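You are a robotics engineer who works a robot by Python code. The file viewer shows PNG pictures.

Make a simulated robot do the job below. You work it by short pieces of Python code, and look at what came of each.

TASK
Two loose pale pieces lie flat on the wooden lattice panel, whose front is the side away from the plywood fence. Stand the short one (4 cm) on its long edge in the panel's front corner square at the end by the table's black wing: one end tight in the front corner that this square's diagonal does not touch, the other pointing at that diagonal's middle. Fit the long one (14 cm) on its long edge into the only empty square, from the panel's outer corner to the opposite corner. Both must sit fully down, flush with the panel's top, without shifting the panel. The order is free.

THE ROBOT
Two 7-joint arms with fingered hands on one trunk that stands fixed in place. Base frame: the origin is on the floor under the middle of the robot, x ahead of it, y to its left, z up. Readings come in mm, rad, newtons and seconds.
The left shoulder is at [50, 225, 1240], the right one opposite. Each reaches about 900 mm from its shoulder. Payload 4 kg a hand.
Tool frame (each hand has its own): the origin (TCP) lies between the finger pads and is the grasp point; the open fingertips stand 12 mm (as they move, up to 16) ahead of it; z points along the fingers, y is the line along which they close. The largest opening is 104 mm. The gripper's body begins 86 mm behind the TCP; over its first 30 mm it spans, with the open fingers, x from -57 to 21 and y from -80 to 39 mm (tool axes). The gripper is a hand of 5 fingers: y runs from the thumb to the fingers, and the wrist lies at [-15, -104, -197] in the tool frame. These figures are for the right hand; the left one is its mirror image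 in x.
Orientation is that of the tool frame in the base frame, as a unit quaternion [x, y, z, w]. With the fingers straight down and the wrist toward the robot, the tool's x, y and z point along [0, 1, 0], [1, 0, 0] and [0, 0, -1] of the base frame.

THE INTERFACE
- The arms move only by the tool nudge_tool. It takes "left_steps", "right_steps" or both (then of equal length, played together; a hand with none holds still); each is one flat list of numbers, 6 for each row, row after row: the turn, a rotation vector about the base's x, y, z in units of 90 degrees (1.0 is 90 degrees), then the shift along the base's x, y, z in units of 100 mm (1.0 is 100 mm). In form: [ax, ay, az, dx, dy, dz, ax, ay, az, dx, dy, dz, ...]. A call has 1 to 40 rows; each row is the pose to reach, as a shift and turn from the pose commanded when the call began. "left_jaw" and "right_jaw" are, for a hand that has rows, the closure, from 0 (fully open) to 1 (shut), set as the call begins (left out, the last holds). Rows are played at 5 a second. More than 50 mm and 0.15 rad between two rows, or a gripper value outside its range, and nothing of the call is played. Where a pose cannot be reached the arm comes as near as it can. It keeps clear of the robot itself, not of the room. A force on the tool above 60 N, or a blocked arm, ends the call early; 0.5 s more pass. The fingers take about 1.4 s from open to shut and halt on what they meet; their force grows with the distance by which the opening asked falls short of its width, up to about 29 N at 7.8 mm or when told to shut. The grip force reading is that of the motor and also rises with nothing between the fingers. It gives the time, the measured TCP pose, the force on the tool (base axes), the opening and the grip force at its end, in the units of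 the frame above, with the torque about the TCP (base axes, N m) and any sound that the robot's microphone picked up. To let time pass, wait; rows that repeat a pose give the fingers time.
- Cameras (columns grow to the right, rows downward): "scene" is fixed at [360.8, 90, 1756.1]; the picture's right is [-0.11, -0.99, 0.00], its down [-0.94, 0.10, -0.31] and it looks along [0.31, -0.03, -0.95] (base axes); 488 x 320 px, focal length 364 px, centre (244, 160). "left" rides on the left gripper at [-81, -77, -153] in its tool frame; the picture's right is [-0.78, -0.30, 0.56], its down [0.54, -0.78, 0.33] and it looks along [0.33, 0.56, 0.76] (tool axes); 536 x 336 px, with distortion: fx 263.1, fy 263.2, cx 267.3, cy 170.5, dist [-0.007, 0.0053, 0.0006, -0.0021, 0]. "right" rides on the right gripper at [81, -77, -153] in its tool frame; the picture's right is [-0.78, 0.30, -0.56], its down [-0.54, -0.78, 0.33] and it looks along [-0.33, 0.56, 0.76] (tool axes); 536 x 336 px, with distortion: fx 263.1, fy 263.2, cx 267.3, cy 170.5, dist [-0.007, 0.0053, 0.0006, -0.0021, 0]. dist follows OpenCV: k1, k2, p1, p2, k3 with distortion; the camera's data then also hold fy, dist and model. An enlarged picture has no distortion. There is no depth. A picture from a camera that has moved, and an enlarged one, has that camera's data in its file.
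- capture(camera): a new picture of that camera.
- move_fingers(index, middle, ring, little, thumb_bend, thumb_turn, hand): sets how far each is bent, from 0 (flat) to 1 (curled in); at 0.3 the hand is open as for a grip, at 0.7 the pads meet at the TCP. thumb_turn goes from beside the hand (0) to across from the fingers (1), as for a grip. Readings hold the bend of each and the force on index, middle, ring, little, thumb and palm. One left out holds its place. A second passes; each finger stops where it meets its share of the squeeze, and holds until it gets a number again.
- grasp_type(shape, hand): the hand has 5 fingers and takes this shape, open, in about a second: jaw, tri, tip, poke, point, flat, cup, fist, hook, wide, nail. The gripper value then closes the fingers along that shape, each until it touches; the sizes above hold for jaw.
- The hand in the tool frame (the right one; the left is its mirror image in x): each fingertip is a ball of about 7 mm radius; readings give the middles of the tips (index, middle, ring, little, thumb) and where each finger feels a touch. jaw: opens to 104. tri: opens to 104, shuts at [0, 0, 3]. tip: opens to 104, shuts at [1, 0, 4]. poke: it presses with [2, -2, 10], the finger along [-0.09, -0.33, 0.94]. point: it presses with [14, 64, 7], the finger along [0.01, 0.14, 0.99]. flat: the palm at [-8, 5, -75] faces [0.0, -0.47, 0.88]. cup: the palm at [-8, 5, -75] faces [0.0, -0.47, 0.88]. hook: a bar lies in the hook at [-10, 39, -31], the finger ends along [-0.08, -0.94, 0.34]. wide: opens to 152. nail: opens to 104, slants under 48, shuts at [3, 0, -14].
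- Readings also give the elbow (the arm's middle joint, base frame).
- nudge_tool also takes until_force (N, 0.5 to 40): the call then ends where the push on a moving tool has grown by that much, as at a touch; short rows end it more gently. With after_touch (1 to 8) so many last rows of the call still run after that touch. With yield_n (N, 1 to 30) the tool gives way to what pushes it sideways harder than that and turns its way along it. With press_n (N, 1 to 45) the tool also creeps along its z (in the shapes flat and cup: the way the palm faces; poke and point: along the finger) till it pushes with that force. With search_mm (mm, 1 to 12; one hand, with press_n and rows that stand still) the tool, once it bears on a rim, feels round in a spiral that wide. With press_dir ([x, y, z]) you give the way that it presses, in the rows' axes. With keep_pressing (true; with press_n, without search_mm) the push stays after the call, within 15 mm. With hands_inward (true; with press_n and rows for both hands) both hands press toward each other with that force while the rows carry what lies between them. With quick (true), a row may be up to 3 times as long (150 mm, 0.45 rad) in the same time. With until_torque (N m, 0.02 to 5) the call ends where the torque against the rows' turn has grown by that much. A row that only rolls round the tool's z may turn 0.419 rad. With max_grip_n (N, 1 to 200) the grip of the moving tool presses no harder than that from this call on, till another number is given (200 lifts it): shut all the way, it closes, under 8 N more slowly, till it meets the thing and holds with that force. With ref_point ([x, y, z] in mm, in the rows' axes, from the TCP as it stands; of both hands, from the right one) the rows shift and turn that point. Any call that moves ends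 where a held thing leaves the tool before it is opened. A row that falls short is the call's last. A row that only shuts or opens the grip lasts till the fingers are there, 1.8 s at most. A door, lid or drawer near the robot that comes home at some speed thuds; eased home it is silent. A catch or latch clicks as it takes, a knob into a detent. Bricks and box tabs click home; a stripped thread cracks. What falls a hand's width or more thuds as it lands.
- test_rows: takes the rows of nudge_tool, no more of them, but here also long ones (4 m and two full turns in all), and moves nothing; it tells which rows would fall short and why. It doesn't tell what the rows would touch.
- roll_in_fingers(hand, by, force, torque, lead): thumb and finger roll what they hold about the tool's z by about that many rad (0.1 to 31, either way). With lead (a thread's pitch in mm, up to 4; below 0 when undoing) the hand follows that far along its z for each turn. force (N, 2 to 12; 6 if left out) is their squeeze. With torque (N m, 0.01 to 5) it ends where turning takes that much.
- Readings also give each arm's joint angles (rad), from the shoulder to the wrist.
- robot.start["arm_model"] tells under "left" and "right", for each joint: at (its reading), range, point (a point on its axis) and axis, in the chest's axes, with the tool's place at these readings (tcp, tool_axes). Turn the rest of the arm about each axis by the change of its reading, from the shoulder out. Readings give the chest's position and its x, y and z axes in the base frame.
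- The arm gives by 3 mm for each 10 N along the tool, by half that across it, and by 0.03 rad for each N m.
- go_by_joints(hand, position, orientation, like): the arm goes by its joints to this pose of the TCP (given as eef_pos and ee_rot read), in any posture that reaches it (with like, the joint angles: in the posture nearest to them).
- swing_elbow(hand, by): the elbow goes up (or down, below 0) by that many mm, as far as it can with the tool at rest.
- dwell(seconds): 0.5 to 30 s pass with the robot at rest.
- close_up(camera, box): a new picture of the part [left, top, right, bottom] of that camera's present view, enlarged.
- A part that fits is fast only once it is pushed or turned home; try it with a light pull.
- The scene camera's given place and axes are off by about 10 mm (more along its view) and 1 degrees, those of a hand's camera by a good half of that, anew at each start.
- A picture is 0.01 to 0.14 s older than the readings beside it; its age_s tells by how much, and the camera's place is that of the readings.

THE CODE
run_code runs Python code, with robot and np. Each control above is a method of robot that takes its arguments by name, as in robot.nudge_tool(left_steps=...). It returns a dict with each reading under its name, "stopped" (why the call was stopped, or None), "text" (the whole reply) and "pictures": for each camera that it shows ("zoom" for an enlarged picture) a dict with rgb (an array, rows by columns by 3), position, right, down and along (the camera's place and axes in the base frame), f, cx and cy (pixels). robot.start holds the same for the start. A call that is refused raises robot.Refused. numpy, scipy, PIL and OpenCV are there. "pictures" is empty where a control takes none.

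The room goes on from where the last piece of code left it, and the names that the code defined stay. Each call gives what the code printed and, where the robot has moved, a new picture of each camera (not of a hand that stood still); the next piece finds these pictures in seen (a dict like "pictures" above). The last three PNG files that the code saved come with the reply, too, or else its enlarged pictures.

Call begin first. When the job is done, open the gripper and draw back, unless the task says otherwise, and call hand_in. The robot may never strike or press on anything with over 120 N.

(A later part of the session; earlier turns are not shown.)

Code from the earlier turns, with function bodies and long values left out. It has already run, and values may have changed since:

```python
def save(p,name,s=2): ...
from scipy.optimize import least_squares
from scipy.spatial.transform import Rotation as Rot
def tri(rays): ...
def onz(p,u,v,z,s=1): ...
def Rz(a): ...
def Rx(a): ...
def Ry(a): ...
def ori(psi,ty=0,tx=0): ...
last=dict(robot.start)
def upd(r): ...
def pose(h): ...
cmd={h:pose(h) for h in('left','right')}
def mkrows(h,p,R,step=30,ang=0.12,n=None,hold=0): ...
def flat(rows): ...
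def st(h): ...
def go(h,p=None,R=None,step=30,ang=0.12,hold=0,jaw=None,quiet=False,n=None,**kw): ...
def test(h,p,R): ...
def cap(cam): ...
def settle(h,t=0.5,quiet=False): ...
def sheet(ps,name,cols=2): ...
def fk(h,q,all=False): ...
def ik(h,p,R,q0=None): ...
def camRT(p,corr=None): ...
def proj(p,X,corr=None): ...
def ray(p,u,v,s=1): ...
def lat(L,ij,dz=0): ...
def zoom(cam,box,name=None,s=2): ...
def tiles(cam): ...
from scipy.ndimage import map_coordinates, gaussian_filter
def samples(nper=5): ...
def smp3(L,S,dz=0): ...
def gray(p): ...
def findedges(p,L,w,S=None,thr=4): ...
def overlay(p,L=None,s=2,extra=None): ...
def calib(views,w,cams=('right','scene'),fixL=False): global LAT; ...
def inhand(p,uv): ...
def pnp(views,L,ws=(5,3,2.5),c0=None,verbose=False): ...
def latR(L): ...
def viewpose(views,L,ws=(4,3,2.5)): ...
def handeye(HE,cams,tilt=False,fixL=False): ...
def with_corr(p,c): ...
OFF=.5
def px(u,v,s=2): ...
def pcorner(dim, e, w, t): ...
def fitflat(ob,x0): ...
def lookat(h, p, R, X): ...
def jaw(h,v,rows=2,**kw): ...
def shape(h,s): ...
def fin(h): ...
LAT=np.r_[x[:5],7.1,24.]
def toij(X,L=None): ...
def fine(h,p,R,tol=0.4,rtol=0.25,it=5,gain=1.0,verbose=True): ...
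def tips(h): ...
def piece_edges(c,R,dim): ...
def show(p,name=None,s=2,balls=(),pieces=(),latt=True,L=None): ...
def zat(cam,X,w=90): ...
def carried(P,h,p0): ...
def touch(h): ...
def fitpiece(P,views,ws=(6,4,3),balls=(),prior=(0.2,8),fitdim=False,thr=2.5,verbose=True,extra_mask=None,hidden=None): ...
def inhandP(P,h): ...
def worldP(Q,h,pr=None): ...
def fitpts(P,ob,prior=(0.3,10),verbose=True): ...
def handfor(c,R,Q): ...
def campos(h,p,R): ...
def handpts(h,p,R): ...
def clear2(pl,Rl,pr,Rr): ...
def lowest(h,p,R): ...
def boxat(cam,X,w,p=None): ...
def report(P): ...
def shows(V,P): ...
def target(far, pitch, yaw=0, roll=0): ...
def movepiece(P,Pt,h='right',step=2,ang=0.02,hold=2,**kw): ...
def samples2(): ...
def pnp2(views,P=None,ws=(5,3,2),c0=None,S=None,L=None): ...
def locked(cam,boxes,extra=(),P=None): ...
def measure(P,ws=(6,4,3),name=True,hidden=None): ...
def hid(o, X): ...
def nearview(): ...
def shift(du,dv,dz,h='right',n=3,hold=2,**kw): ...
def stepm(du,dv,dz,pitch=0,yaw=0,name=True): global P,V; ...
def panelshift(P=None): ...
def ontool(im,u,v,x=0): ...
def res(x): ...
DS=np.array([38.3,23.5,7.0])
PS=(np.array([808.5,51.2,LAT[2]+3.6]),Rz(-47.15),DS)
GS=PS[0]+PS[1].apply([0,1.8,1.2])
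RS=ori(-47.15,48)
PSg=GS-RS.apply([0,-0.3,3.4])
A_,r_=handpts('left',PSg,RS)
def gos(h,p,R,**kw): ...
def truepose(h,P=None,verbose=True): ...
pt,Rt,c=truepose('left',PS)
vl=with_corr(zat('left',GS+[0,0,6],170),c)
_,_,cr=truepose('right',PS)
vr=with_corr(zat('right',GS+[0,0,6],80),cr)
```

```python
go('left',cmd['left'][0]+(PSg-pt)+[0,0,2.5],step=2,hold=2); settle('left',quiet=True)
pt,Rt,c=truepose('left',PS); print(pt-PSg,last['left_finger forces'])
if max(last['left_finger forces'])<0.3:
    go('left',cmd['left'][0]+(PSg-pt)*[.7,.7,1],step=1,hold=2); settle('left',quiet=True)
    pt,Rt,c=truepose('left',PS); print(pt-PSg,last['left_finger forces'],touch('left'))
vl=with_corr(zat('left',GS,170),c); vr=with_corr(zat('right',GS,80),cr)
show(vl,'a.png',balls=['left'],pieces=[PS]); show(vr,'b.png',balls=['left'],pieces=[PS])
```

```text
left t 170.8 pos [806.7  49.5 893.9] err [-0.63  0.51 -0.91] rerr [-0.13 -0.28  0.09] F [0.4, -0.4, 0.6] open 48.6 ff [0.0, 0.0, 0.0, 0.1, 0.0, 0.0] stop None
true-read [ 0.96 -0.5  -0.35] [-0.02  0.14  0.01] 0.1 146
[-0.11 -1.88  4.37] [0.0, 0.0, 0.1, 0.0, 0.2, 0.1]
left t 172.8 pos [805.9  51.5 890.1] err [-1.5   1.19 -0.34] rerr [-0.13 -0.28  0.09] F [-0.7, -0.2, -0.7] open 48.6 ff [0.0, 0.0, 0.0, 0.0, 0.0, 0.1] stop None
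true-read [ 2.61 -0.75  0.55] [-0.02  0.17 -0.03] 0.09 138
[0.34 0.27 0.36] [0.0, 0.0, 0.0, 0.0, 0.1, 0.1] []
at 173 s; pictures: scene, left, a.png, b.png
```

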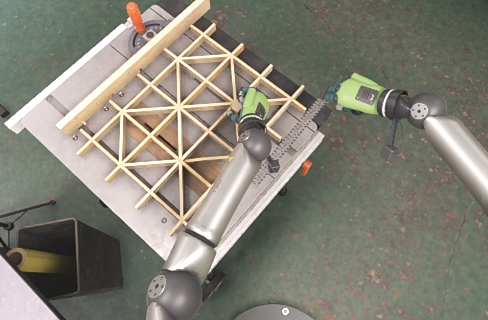

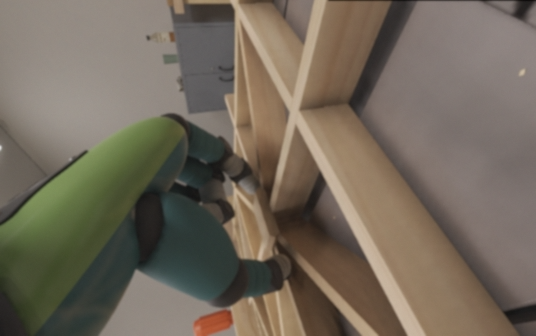

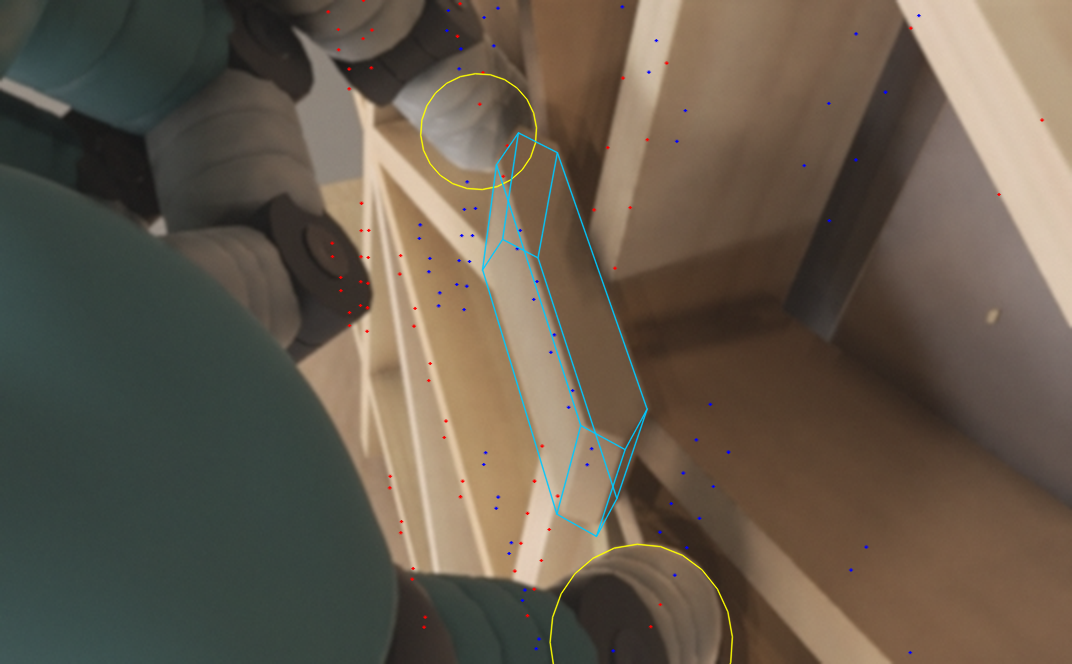

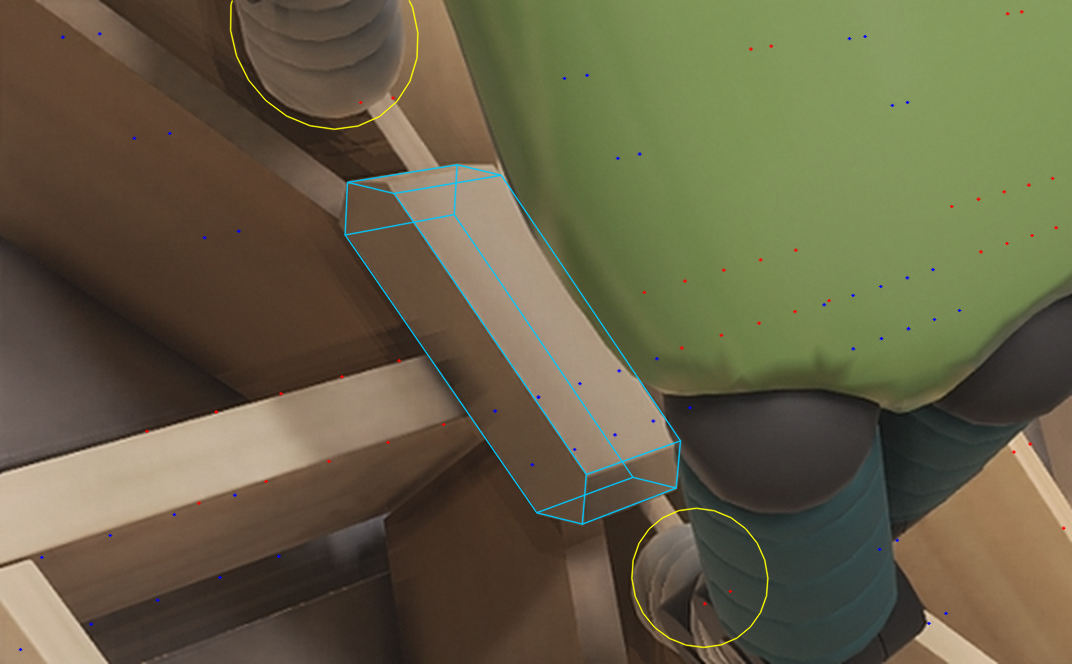

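```python
jaw('left',1.0,rows=8,max_grip_n=6); st('left'); fin('left'); print(touch('left'))
vl=with_corr(zat('left',GS,170),c); vr=with_corr(zat('right',GS,80),cr)
show(vl,'a.png',pieces=[PS],latt=False); show(vr,'b.png',pieces=[PS])
```

```text
left t 175.7 pos [805.9  51.4 890.5] err [-1.5   1.09  0.06] rerr [-0.13 -0.28  0.09] F [0.5, -0.3, 0.4] open 34.4 ff [5.4, 0.0, 0.0, 0.0, 5.0, 0.1] stop None
tip open 34.4 bend [0.57, 1.0, 1.0, 1.0, 0.56, 1.0] tips [[-0.2, 23.3, 4.4], [8.3, -3.5, -58.8], [24.3, -5.5, -64.8], [37.2, -6.0, -70.2], [-0.4, -26.6, 3.2]] f [5.4, 0.0, 0.0, 0.0, 5.0, 0.1] 6.2
['left_touch: [[-0.3, 20.5, 5.3], -, -, -, [-0.7, -20.2, 3.8]]']
at 176 s; pictures: scene, left, a.png, b.png
```

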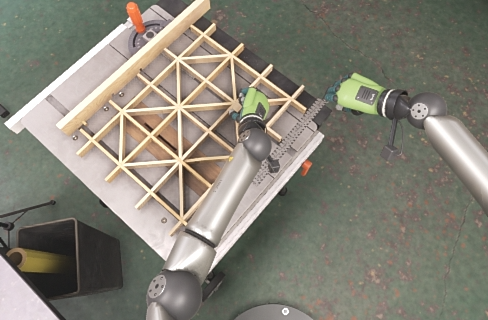

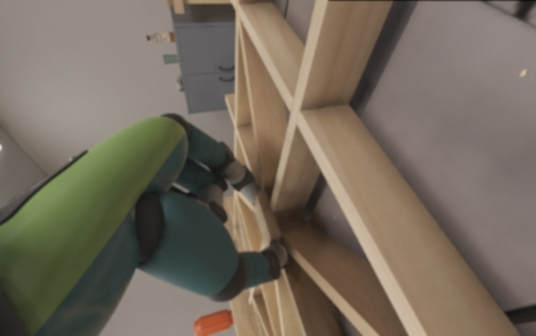

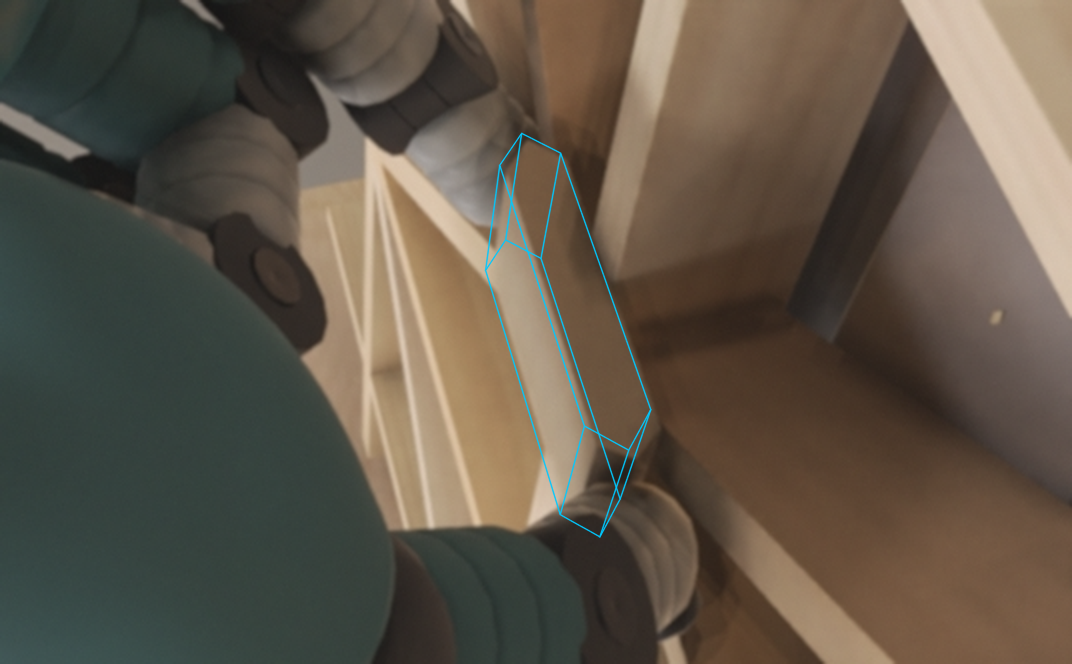

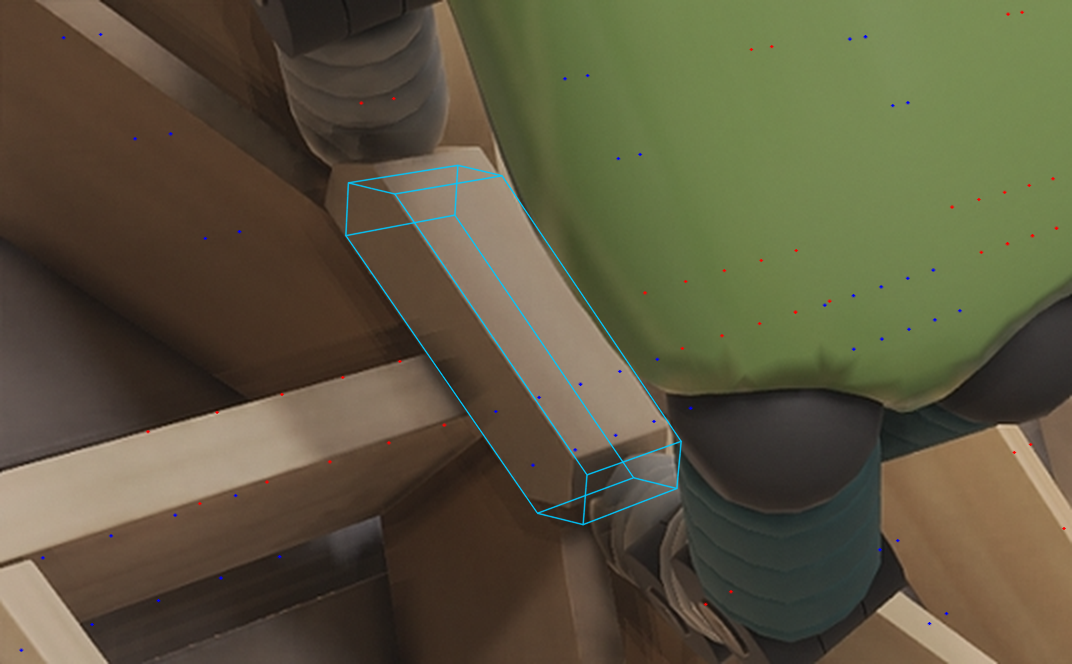

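```python
def dif(a,b): return np.uint8(np.clip(128+2*(a['rgb'].astype(int)-b['rgb']),0,255))
pS0=pose('left'); PS1=(PS[0]+PS[1].apply([-2,0,0]),PS[1],DS)
go('left',cmd['left'][0]+[0,0,8],step=2,hold=2); fin('left'); print(touch('left'))
a1=zoom('left',[190,150,350,290]); settle('left',1.5); a2=zoom('left',[190,150,350,290]); fin('left')
Pc=carried(PS1,'left',pS0)
vr=with_corr(zat('right',GS+[0,0,8],80),cr)
show(vr,'b.png',pieces=[Pc]); sheet([a2,dif(a1,a2)],'a.png')
```

```text
left t 177.3 pos [809.3  51.7 899.2] err [1.9  1.39 0.76] rerr [-0.13 -0.28  0.09] F [-1.0, -0.6, 1.2] open 25.6 ff [4.8, 0.0, 0.0, 0.1, 5.0, 0.0] stop None
tip open 25.6 bend [0.62, 1.0, 1.0, 1.0, 0.61, 1.0] tips [[-1.0, 17.8, 3.5], [8.3, -3.5, -58.8], [25.2, -4.1, -64.7], [36.7, -4.5, -71.2], [0.7, -20.1, 2.9]] f [4.8, 0.0, 0.0, 0.1, 5.0, 0.0] 6.9
['left_touch: [[0.8, 13.2, 3.2], -, -, -, [-2.7, -21.9, 10.6]]']
left t 178.8 pos [809.4  52.1 899.1] err [2.   1.79 0.66] rerr [-0.01 -0.18 -0.  ] F [-0.3, 0.0, 1.8] open 25.9 ff [4.8, 0.1, 0.0, 0.1, 5.3, 0.1] stop None
tip open 25.9 bend [0.62, 1.0, 1.0, 1.0, 0.61, 1.0] tips [[-1.0, 17.8, 3.5], [8.3, -3.5, -58.8], [25.2, -4.1, -64.7], [36.7, -4.5, -71.2], [0.7, -20.1, 2.9]] f [4.8, 0.1, 0.0, 0.1, 5.3, 0.1] 6.5
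at 179 s; pictures: scene, left, b.png, a.png
```

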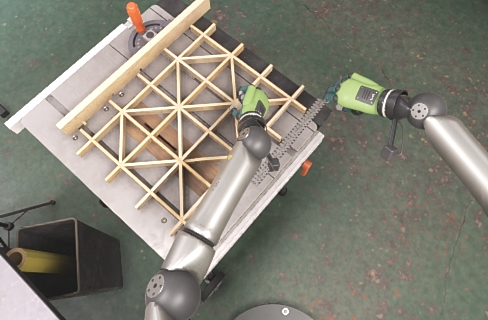

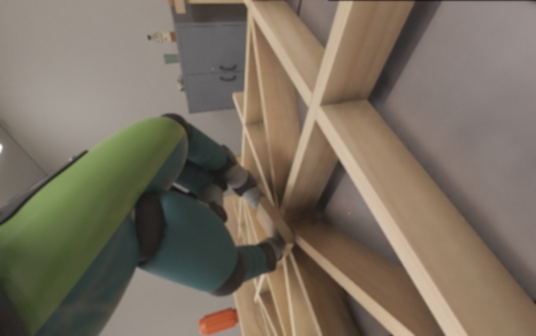

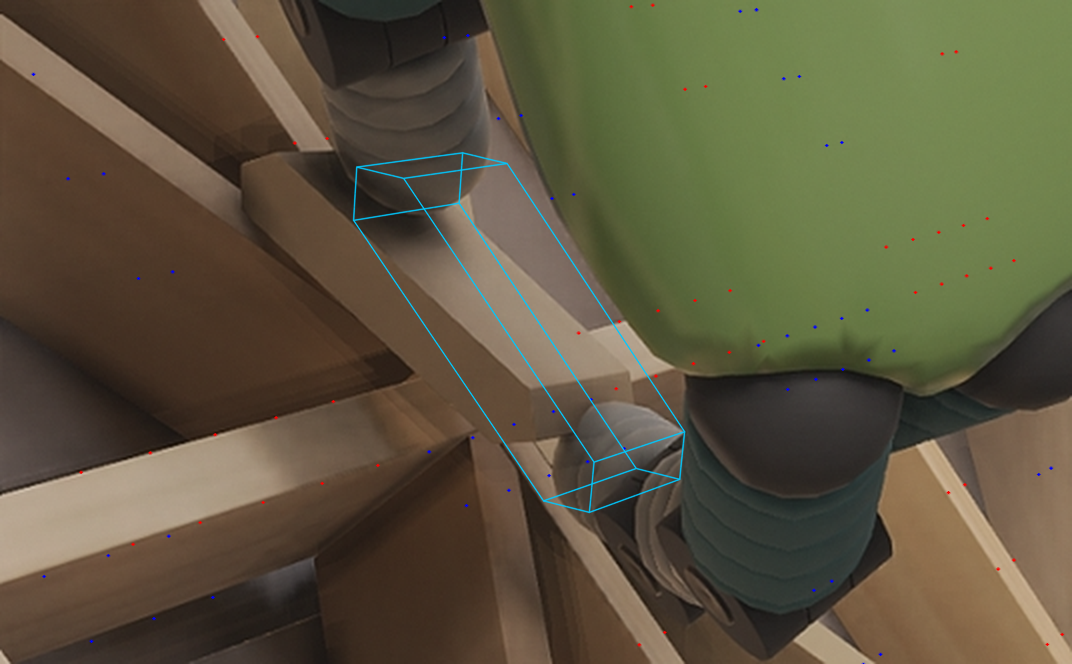

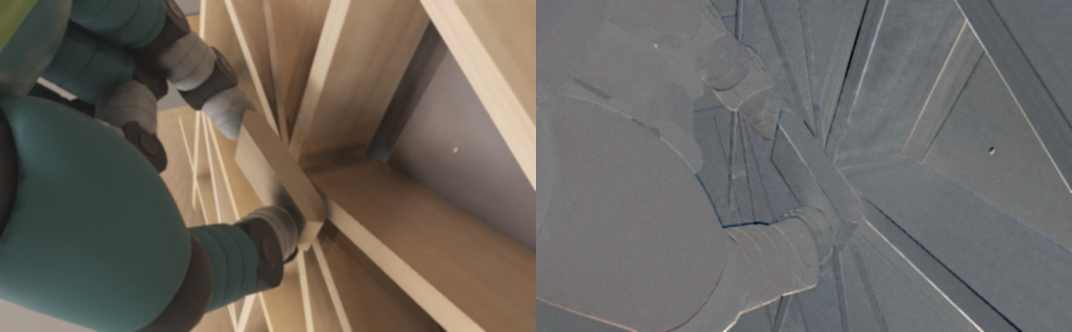

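```python
ob=[(vr,(1,-1,1),(530,387)),(vr,(1,1,1),(628,370)),(vr,(1,-1,0),(531,440)),(vr,(-1,-1,1),(286,153)),(vr,(-1,-1,0),(241,165)),(vr,(-1,-1,-1),(242,213))]
Pn=fitpts(PS1,ob)
pt,Rt,c=truepose('left',PS); vl=with_corr(zat('left',GS,150),c)
_,_,cr2=truepose('right',PS); print(cr2-cr)
Pn=fitpiece(Pn,[vr,vl],ws=(8,5,4),balls=['left'],thr=1.5)
def ijmm(X,node=(3,1)): t=toij(X); return np.r_[(t[:2]-node)*LAT[4],t[2]]
for k in((-1,-1,-1),(-1,1,-1),(1,-1,-1),(1,1,-1)): print(k,ijmm(Pn[0]+Pn[1].apply(pcorner(DS,*k))))
print(ijmm(Pn[0]),[ijmm(t) for t in tips('left')[[0,4]]])
show(vl,'a.png',pieces=[Pn]); show(with_corr(zat('right',GS,80),cr2),'b.png',pieces=[Pn]); save(zat('scene',GS,60),'c.png')
```

```text
pts [-1.59 -0.15 -0.3   0.34  1.6   0.06 -0.99  1.62 -1.36 -2.65  2.64  0.8 ] d [-4.47 -2.64  5.82] [ -1.02 -15.26  -2.61]
true-read [ 0.64  0.01 -0.6 ] [0.01 0.14 0.02] 0.1 159
true-read [ 0.74 -0.55 -0.06] [ 0.09 -0.06  0.03] 0.09 468
[ 0.    0.    0.   -0.06  0.14  0.32]
fit n 83 med 0.33 d [-0.54  2.93 -1.11] rot [ 0.7  -0.67 -0.65] dim [38.3 23.5  7. ]
(-1, -1, -1) [-22.28 -22.8    0.47]
(-1, 1, -1) [-20.78   0.65   0.55]
(1, -1, -1) [  7.76 -24.74   9.07]
(1, 1, -1) [ 9.25 -1.29  9.15]
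[ -7.47 -11.99   8.18] [array([16.88, -9.27, 12.85]), array([-21.02,  -8.25,  14.43])]
at 179 s; pictures: a.png, b.png, c.png
```

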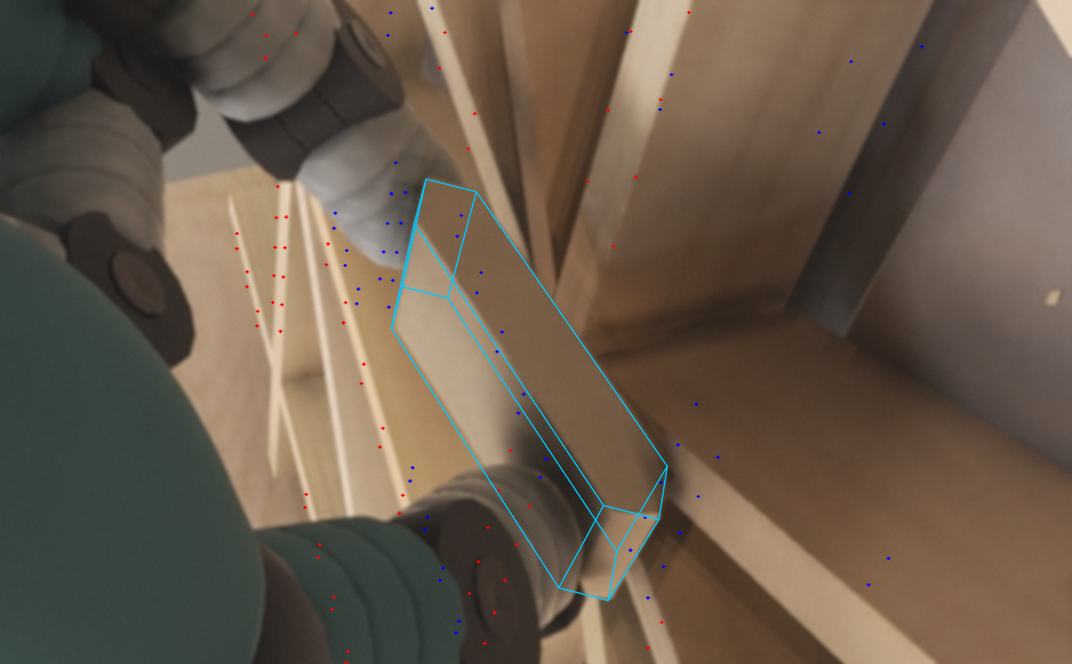

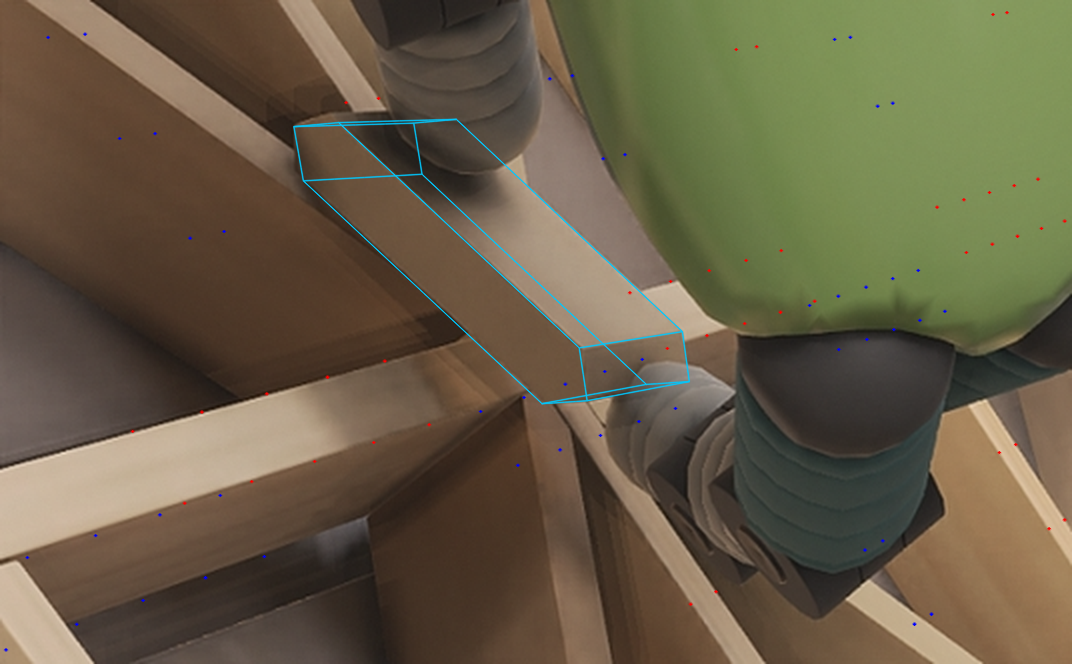

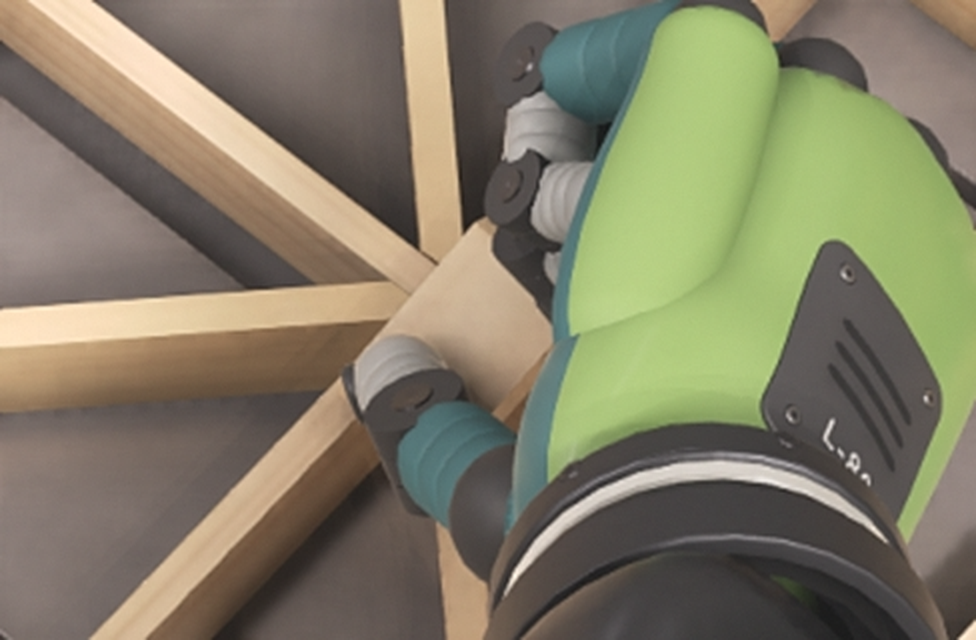

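```python
jaw('left',0.68,rows=4); fin('left'); print(touch('left'))
v1=with_corr(zat('right',GS,80),cr2)
jaw('left',0.55,rows=4); fin('left'); print(touch('left'))
v2=with_corr(zat('right',GS,80),cr2)
go('left',cmd['left'][0]+[0,0,40],step=5,hold=2); settle('left')
v3=with_corr(zat('right',GS,80),cr2)
sheet([v1,v2],'a.png'); save(v3,'b.png')
```

```text
tip open 34.8 bend [0.59, 1.0, 1.0, 1.0, 0.56, 1.0] tips [[-0.8, 21.0, 2.5], [8.3, -3.5, -58.8], [25.2, -4.1, -64.7], [36.7, -4.5, -71.2], [0.8, -24.5, 1.4]] f [0.0, 0.0, 0.0, 0.0, 0.4, 0.1] 0.1
['left_touch: [-, -, -, -, [-3.6, -21.9, 7.2]]']
tip open 44.2 bend [0.52, 0.93, 0.95, 0.96, 0.54, 1.0] tips [[0.2, 30.1, 4.2], [7.4, -3.8, -48.0], [25.1, -7.0, -54.9], [36.4, -7.7, -61.9], [-0.3, -30.9, 2.8]] f [0.0, 0.0, 0.1, 0.0, 0.0, 0.0] 0.1
[]
left t 184.3 pos [807.   52.9 938.4] err [-0.4   2.59 -0.04] rerr [-0.13 -0.28  0.09] F [-0.3, 0.5, 0.6] open 44.2 ff [0.1, 0.0, 0.0, 0.0, 0.0, 0.0] stop None
left t 184.8 pos [807.   52.6 938.7] err [-0.4   2.29  0.26] rerr [-0.13 -0.28  0.09] F [1.0, -0.1, 0.3] open 44.2 ff [0.1, 0.0, 0.0, 0.0, 0.1, 0.1] stop None
at 185 s; pictures: scene, left, a.png, b.png
```

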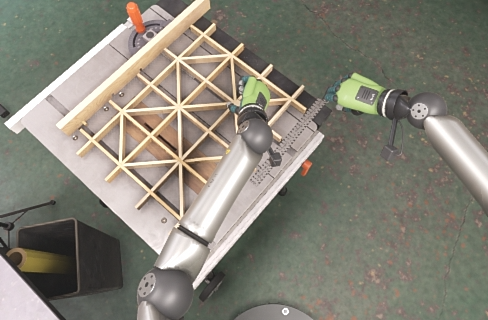

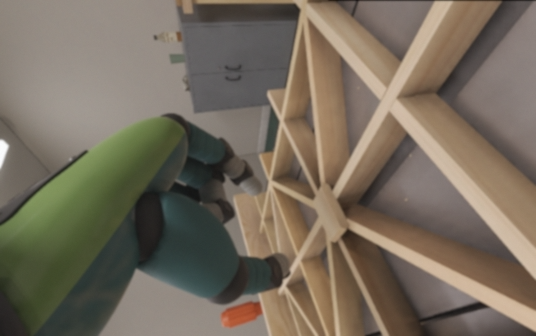

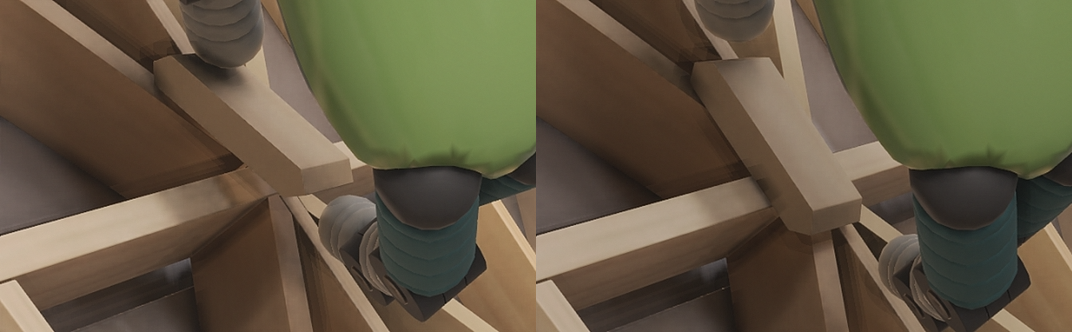

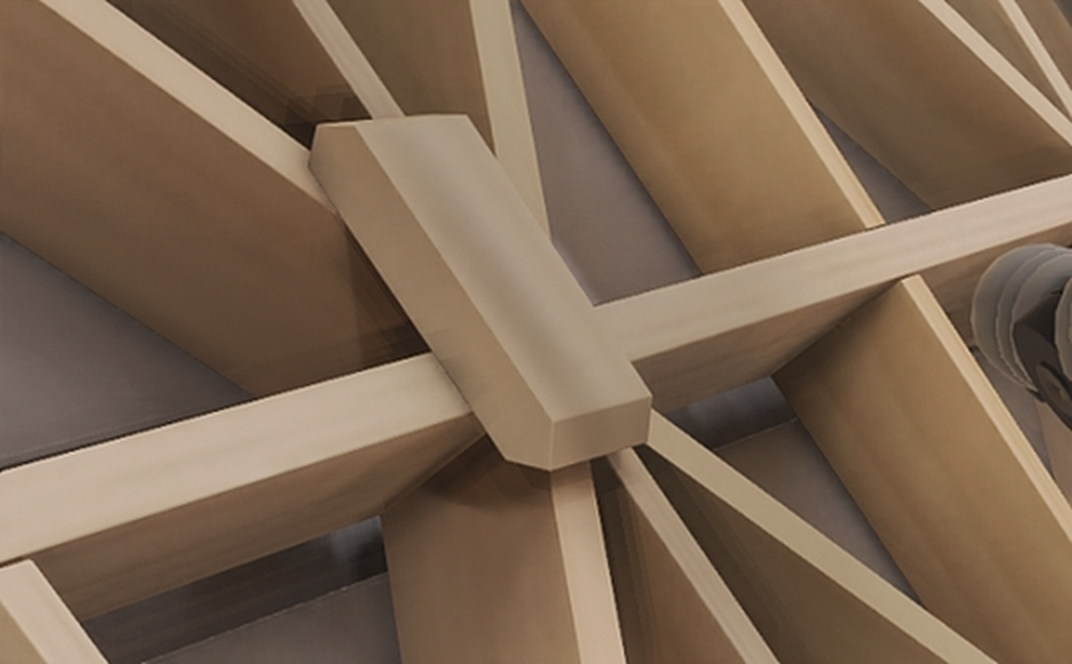

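```python
def pcs(dm,K):
    K=np.atleast_2d(np.array(K,float)); ch=np.full(len(K),dm[2]/2) if len(dm)==3 else np.where(K[:,0]<0,dm[3],dm[4])
    return np.c_[K[:,0]*(dm[0]/2-abs(K[:,2])*ch),K[:,1]*dm[1]/2,K[:,2]*dm[2]/2]
def pcorner(dim,e,w,t): return pcs(dim,[e,w,t])[0]
def fitpiece(P,views,ws=(6,4,3),balls=(),prior=(0.2,8),fitdim=False,thr=2.5,verbose=True,hidden=None):
    c,R,dim=P; dim=np.array(dim,float)
    ring=[(-1,0),(-1,1),(1,1),(1,0),(1,-1),(-1,-1)]
    nrm=[(-.75,0,.65),(0,0,1),(.707,0,.707),(.707,0,-.707),(0,0,-1),(-.75,0,-.65)]
    E=[]
    for k in range(6):
        a,b=ring[k],ring[(k+1)%6]
        for w in(-1,1): E.append(((a[0],w,a[1]),(b[0],w,b[1]),nrm[k],(0,w,0)))
        E.append(((a[0],-1,a[1]),(a[0],1,a[1]),nrm[k],nrm[k-1]))
    c0,R0_=c.copy(),R; caps=[]
    for h in balls:
        ph,Rh=pose(h); T=np.array(last[h+'_fingertips'])
        for t,dr,r in((T[0],np.array([0,.6,-.8]),9.5),(T[4],np.array([0,-.36,-.93]),10.5)):
            for l in np.arange(0,45,5): caps.append((ph+Rh.apply(t+dr*l),r+l*.14))
        for l in np.arange(50,110,10): caps.append((ph+Rh.apply([0,-30,-l]),24))
    for w in ws:
        D=[]
        for vi,p in enumerate(views):
            M,o=camRT(p); g=[gaussian_filter(p['rgb'][...,k].astype(float),.7) for k in range(3)] if '_c' not in p else p['_c']; p['_c']=g; H,W=g[0].shape
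            for a,b,n1,n2 in E:
                A_,B_=c+R.apply(pcorner(dim,*a)),c+R.apply(pcorner(dim,*b)); mid_=(A_+B_)/2; v=(o-mid_)/np.linalg.norm(o-mid_)
                if max(R.apply(n1)@v,R.apply(n2)@v)<0.08: continue
                ln=np.linalg.norm(B_-A_); ns=int(np.clip(ln/1.5,3,30))
                for f in (np.arange(ns)+1)/(ns+1):
                    X=A_+f*(B_-A_); d_=(X-o); dist=np.linalg.norm(d_); d_/=dist
                    if any(np.linalg.norm(np.cross(q-o,d_))<r and (q-o)@d_<dist+r*.5 for q,r in caps): continue
                    if hidden is not None and hidden(o,X): continue
                    uv,uv2=proj(p,np.array([X,X+(B_-A_)/ln*.5])); tg=uv2-uv
                    if np.linalg.norm(tg)<.15: continue
                    tg/=np.linalg.norm(tg); n=np.array([-tg[1],tg[0]])
                    if not(w+3<uv[0]<W-w-3 and w+3<uv[1]<H-w-3): continue
                    ts=np.arange(-w,w+.01,.25); Pp=uv-OFF+ts[:,None,None]*n+np.arange(-2,3)[None,:,None]*tg
                    dd=np.sqrt(sum(gaussian_filter(np.gradient(map_coordinates(gk,[Pp[...,1],Pp[...,0]],order=1,mode='nearest').mean(1),.25),1.5)**2 for gk in g)/3)
                    pk=[m for m in range(1,len(dd)-1) if dd[m]>=dd[m-1] and dd[m]>dd[m+1] and dd[m]>thr]
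                    if not pk: continue
                    m=max(pk,key=lambda m: min(dd[m],12)*np.exp(-(ts[m]/w)**2))
                    dl=0.5*(dd[m-1]-dd[m+1])/(dd[m-1]-2*dd[m]+dd[m+1]-1e-9)
                    D.append((vi,a,b,f,uv+n*(ts[m]+dl*.25),n))
        VI=np.array([d[0] for d in D]); UV=np.array([d[4] for d in D]); N=np.array([d[5] for d in D]); F=np.array([d[3] for d in D])[:,None]
        Aa=np.array([d[1] for d in D],float);Bb=np.array([d[2] for d in D],float)
        def res(x):
            dm=x[6:] if fitdim else dim
            X=c0+x[3:6]+(Rot.from_rotvec(x[:3])*R0_).apply(pcs(dm,Aa)*(1-F)+pcs(dm,Bb)*F); r=np.zeros(len(D))
            for vi,p in enumerate(views):
                m=VI==vi
                if m.any(): r[m]=((proj(p,X[m])-UV[m])*N[m]).sum(1)
            return np.r_[r,x[:3]/prior[0],x[3:6]/prior[1],(x[6:]-P[2])/1.]
        s=least_squares(res,np.r_[(R*R0_.inv()).as_rotvec(),c-c0,dim],loss='cauchy',f_scale=max(.6,w/5),x_scale='jac')
        c=c0+s.x[3:6];R=Rot.from_rotvec(s.x[:3])*R0_
        if fitdim: dim=s.x[6:]
    if verbose: print('fit n',len(D),'med',round(np.median(abs(s.fun)),2),'d',R0_.inv().apply(c-c0),'rot',np.degrees((R0_.inv()*R).as_rotvec()),'dim',dim)
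    return (c,R,dim)
DS=np.array([38.3,23.4,7.0,2.0,3.4])
ob=[(v3,(1,-1,1),(552,422)),(v3,(1,1,1),(650,398)),(v3,(1,-1,0),(552,469)),(v3,(1,1,0),(648,442)),(v3,(1,-1,-1),(505,459)),(v3,(-1,-1,1),(354,122)),(v3,(-1,1,1),(467,116)),(v3,(-1,-1,0),(317,125)),(v3,(-1,-1,-1),(309,167))]
pt,Rt,c=truepose('left',PS); vl=with_corr(zat('left',PS[0],110),c)
Pn=fitpts((PS[0]+PS[1].apply([-6,0,0]),PS[1],DS),ob,prior=(.05,2))
Pn=fitpiece(Pn,[v3,vl],ws=(8,5,4,3),thr=1.5,fitdim=True)
print(ijmm(Pn[0]),Pn[1].as_euler('zyx',degrees=True))
show(vl,'a.png',pieces=[Pn]); show(v3,'b.png',pieces=[Pn])
```

```text
true-read [-0.24 -0.16 -0.22] [0.06 0.12 0.09] 0.19 407
pts [ 1.21 -0.74  1.13 -0.69 -1.2   0.49 -0.43  0.73 -0.09  0.27  0.55  0.5  -0.31 -0.13  0.57  0.43 -1.44 -0.84] d [ 0.44  1.54 -0.14] [-0.51 -0.11 -1.58]
fit n 249 med 0.2 d [-0.02 -0.96  0.46] rot [0.39 0.06 0.27] dim [38.49 23.7   6.75  2.06  3.38]
[ -6.51 -11.69   3.92] [-48.46   0.05  -0.12]
at 185 s; pictures: a.png, b.png
```

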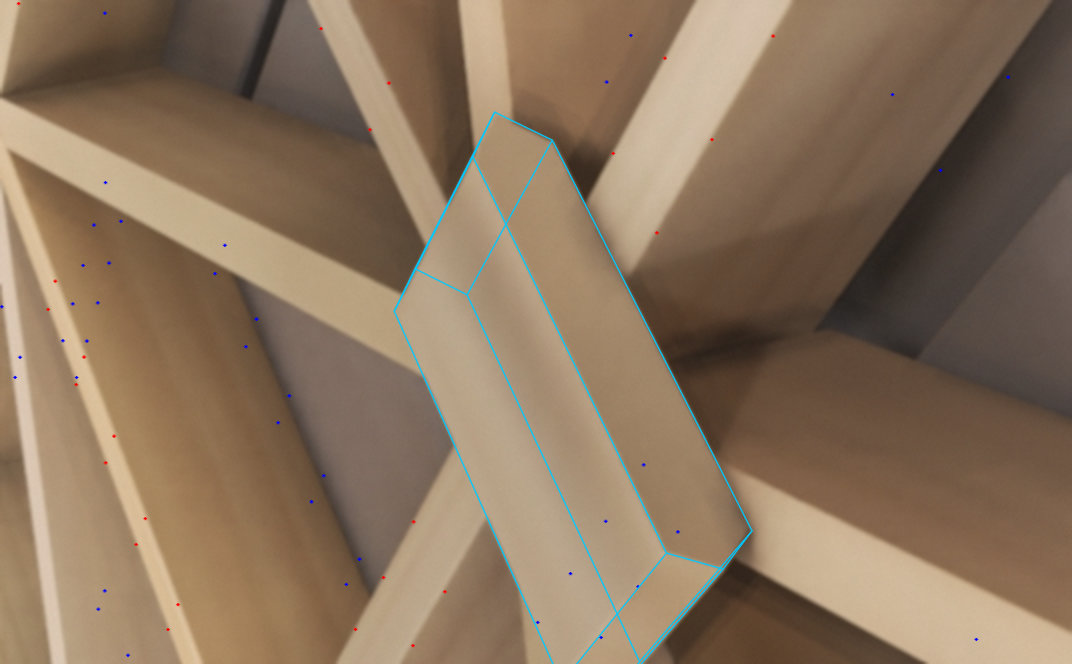

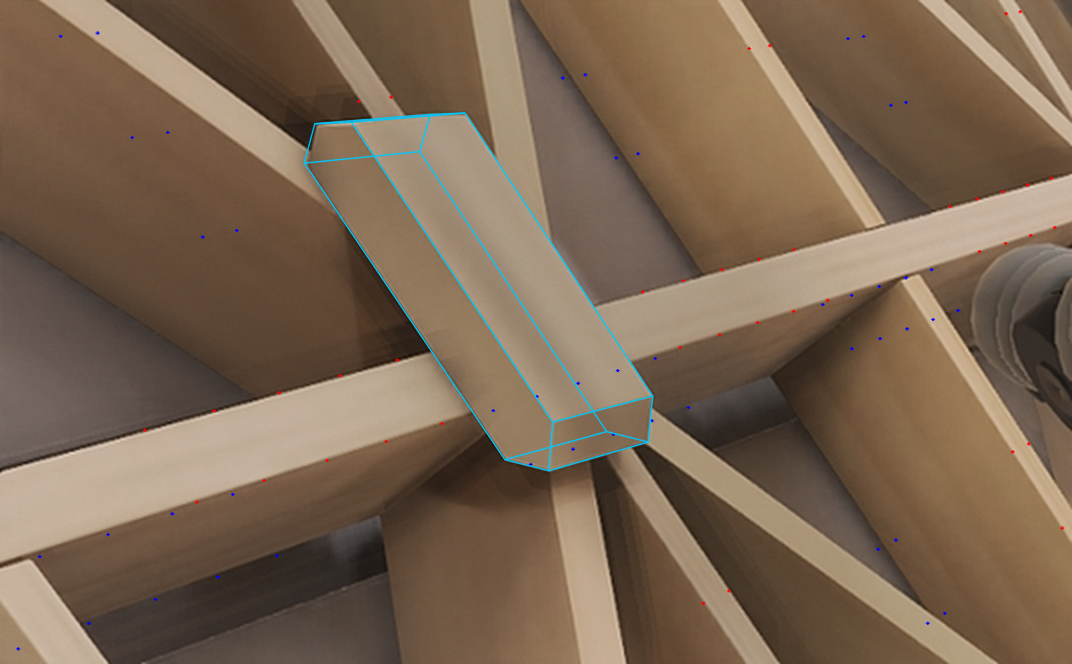

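```python
DS=np.array([38.4,23.5,6.9,2.0,3.4]); PS=(Pn[0].copy(),Rz(-48.46),DS)
ux=PS[1].apply([1,0,0])
RS=Rot.from_rotvec(ux*np.radians(3.5))*ori(-48.46+90,-30); print(RS.apply([0,1,0]))
GS=PS[0]+ux*-7.5; GS[2]=LAT[2]+5.7
PSg=GS-RS.apply([0,-0.5,3.4]); print(PSg,ik('left',PSg,RS,[0.8,0.3,-0.55,0.9,0.38,-1.2,1.2]))
print(clear2(PSg,RS,*pose('right')),clear2([750,100,1000],ori(0),*pose('right')))
gos('left',[760,90,1000],ori(-30,25),jaw=0.68)
gos('left',[740,100,1000],ori(25,-15))
print(test('left',PSg,RS).split('\n')[0])
gos('left',PSg+[0,0,40],RS)
gos('left',PSg+[0,0,14],RS,step=6,hold=2); settle('left'); fin('left'); print(last['left_joint angles'])
pt,Rt,c=truepose('left',PS); print(pt-PSg,(Rt*RS.inv()).as_rotvec(degrees=True))
vl=with_corr(zat('left',GS+[0,0,6],150),c); vr=with_corr(zat('right',GS+[0,0,8],80),cr2)
show(vl,'a.png',balls=['left'],pieces=[PS]); show(vr,'b.png',balls=['left'],pieces=[PS])
```

```text
[0.75 0.66 0.06]
[799.25  62.81 891.88] (array([ 1.03,  0.08, -0.97,  0.83,  0.14, -0.97,  1.69]), np.float64(0.00041393181787012734))
111.06871703656827 165.38688892491808
left t 186.2 pos [ 758.6   90.  1000.7] err [-1.4  0.   0.7] rerr [-0.23 -0.32 -0.13] F [0.3, -0.3, 0.0] open 32.0 ff [0.0, 0.1, 0.0, 0.0, 0.1, 0.0] stop None
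left t 188.7 pos [ 740.3  101.2 1001.4] err [0.3 1.2 1.4] rerr [0.17 0.05 0.12] F [-0.3, 0.2, 0.1] open 32.0 ff [0.1, 0.1, 0.0, 0.0, 0.1, 0.0] stop None
every row is in reach
left t 190.0 pos [799.5  61.7 932.5] err [ 0.25 -1.11  0.62] rerr [0.14 0.08 0.21] F [0.7, 0.1, 0.3] open 32.0 ff [0.0, 0.0, 0.0, 0.0, 0.0, 0.0] stop None
left t 191.4 pos [798.8  63.7 902.8] err [-0.45  0.89 -3.08] rerr [0.14 0.08 0.21] F [0.2, -0.3, 0.3] open 32.0 ff [0.0, 0.0, 0.0, 0.0, 0.0, 0.0] stop None
left t 191.9 pos [798.8  63.8 902.8] err [-0.45  0.99 -3.08] rerr [0.14 0.08 0.21] F [0.4, 0.0, 0.3] open 32.0 ff [0.0, 0.0, 0.1, 0.0, 0.0, 0.0] stop None
tip open 32.0 bend [0.56, 0.93, 0.95, 0.96, 0.57, 1.0] tips [[0.2, 23.4, 3.9], [7.4, -3.8, -48.0], [25.1, -7.0, -54.9], [36.4, -7.7, -61.9], [0.0, -25.5, 3.2]] f [0.0, 0.0, 0.1, 0.0, 0.0, 0.0] 0.1
[0.927, -0.019, -0.595, 0.853, -0.098, -1.005, 1.482]
true-read [0.06 0.03 0.28] [0.08 0.   0.01] 0.27 450
[-0.4   1.02 11.21] [0.22 0.08 0.22]
at 192 s; pictures: scene, left, a.png, b.png
```

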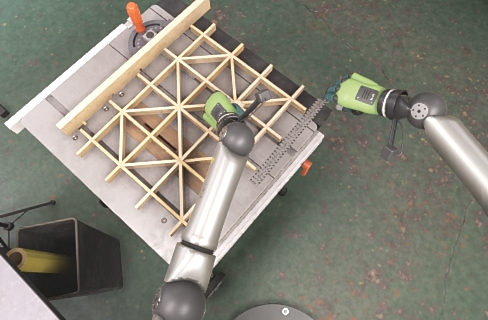

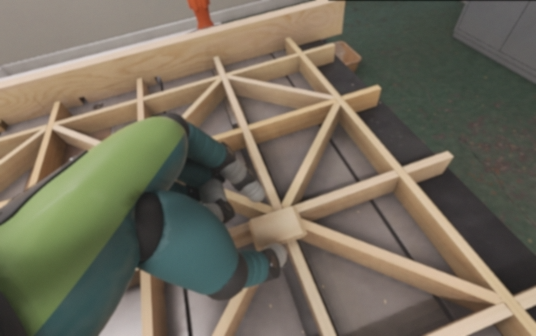

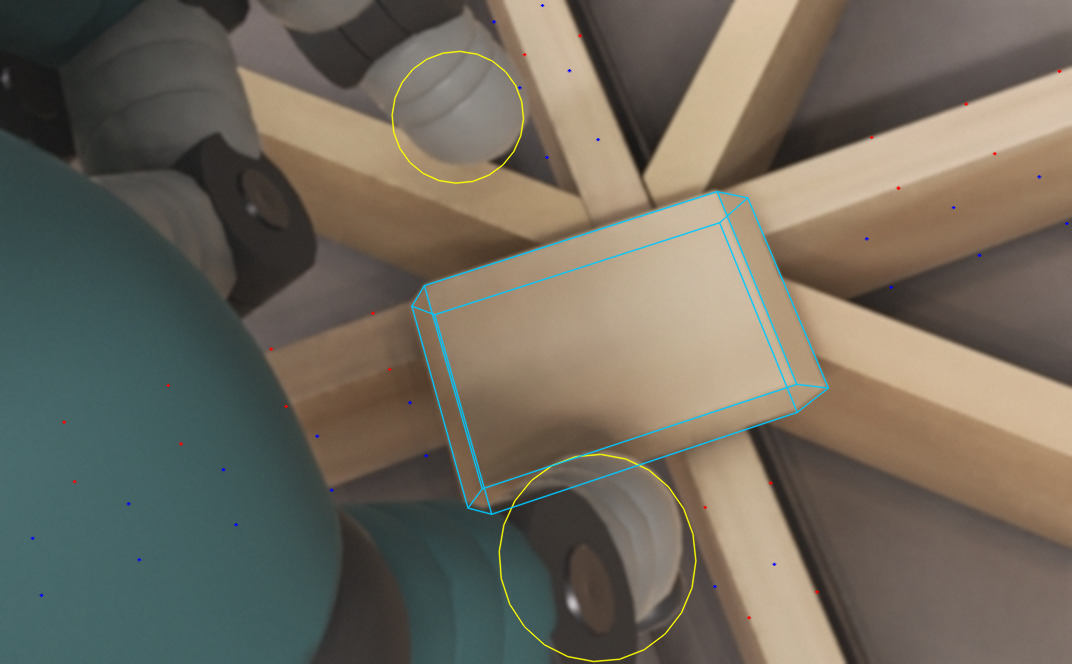

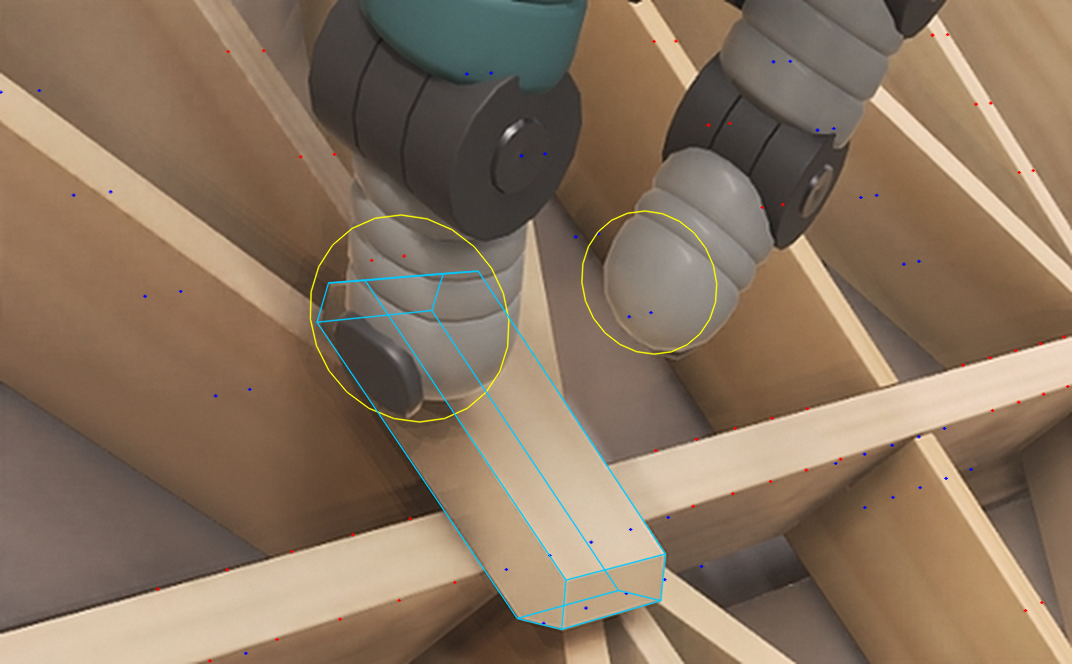

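```python
uy=PS[1].apply([0,1,0])
go('left',cmd['left'][0]+(PSg-pt)-uy*0.8+[0,0,3],step=2,hold=2); settle('left',quiet=True)
for k in range(8):
    pt,Rt,c=truepose('left',PS,verbose=False); print(PS[1].inv().apply(pt-PSg),last['left_finger forces'],touch('left'))
    if max(last['left_finger forces'])>0.8 or pt[2]-PSg[2]<-1.5: break
    go('left',cmd['left'][0]+[0,0,-0.8],n=2,hold=3,quiet=True)
vl=with_corr(zat('left',GS,130),c); vr=with_corr(zat('right',GS,70),cr2)
show(vl,'a.png',pieces=[PS]); show(vr,'b.png',pieces=[PS])
```

```text
left t 193.4 pos [799.   62.4 897.6] err [-0.06  1.14 -0.07] rerr [0.14 0.08 0.21] F [-0.7, 1.0, 0.0] open 32.0 ff [0.1, 0.0, 0.0, 0.1, 0.1, 0.0] stop None
[-1.09 -0.68  5.96] [0.0, 0.1, 0.1, 0.0, 0.1, 0.1] []
[ 0.91 -1.43  4.7 ] [0.0, 0.0, 0.1, 0.0, 0.0, 0.1] []
[ 1.01 -1.36  4.75] [0.0, 0.0, 0.0, 0.0, 0.0, 0.1] []
[ 0.77 -0.25  3.02] [0.0, 0.1, 0.0, 0.0, 0.0, 0.0] []
[ 0.87 -0.19  3.08] [0.1, 0.1, 0.0, 0.0, 0.0, 0.0] []
[ 2.37 -1.68  2.8 ] [1.4, 0.1, 0.1, 0.0, 0.0, 0.1] []
at 199 s; pictures: scene, left, a.png, b.png
```

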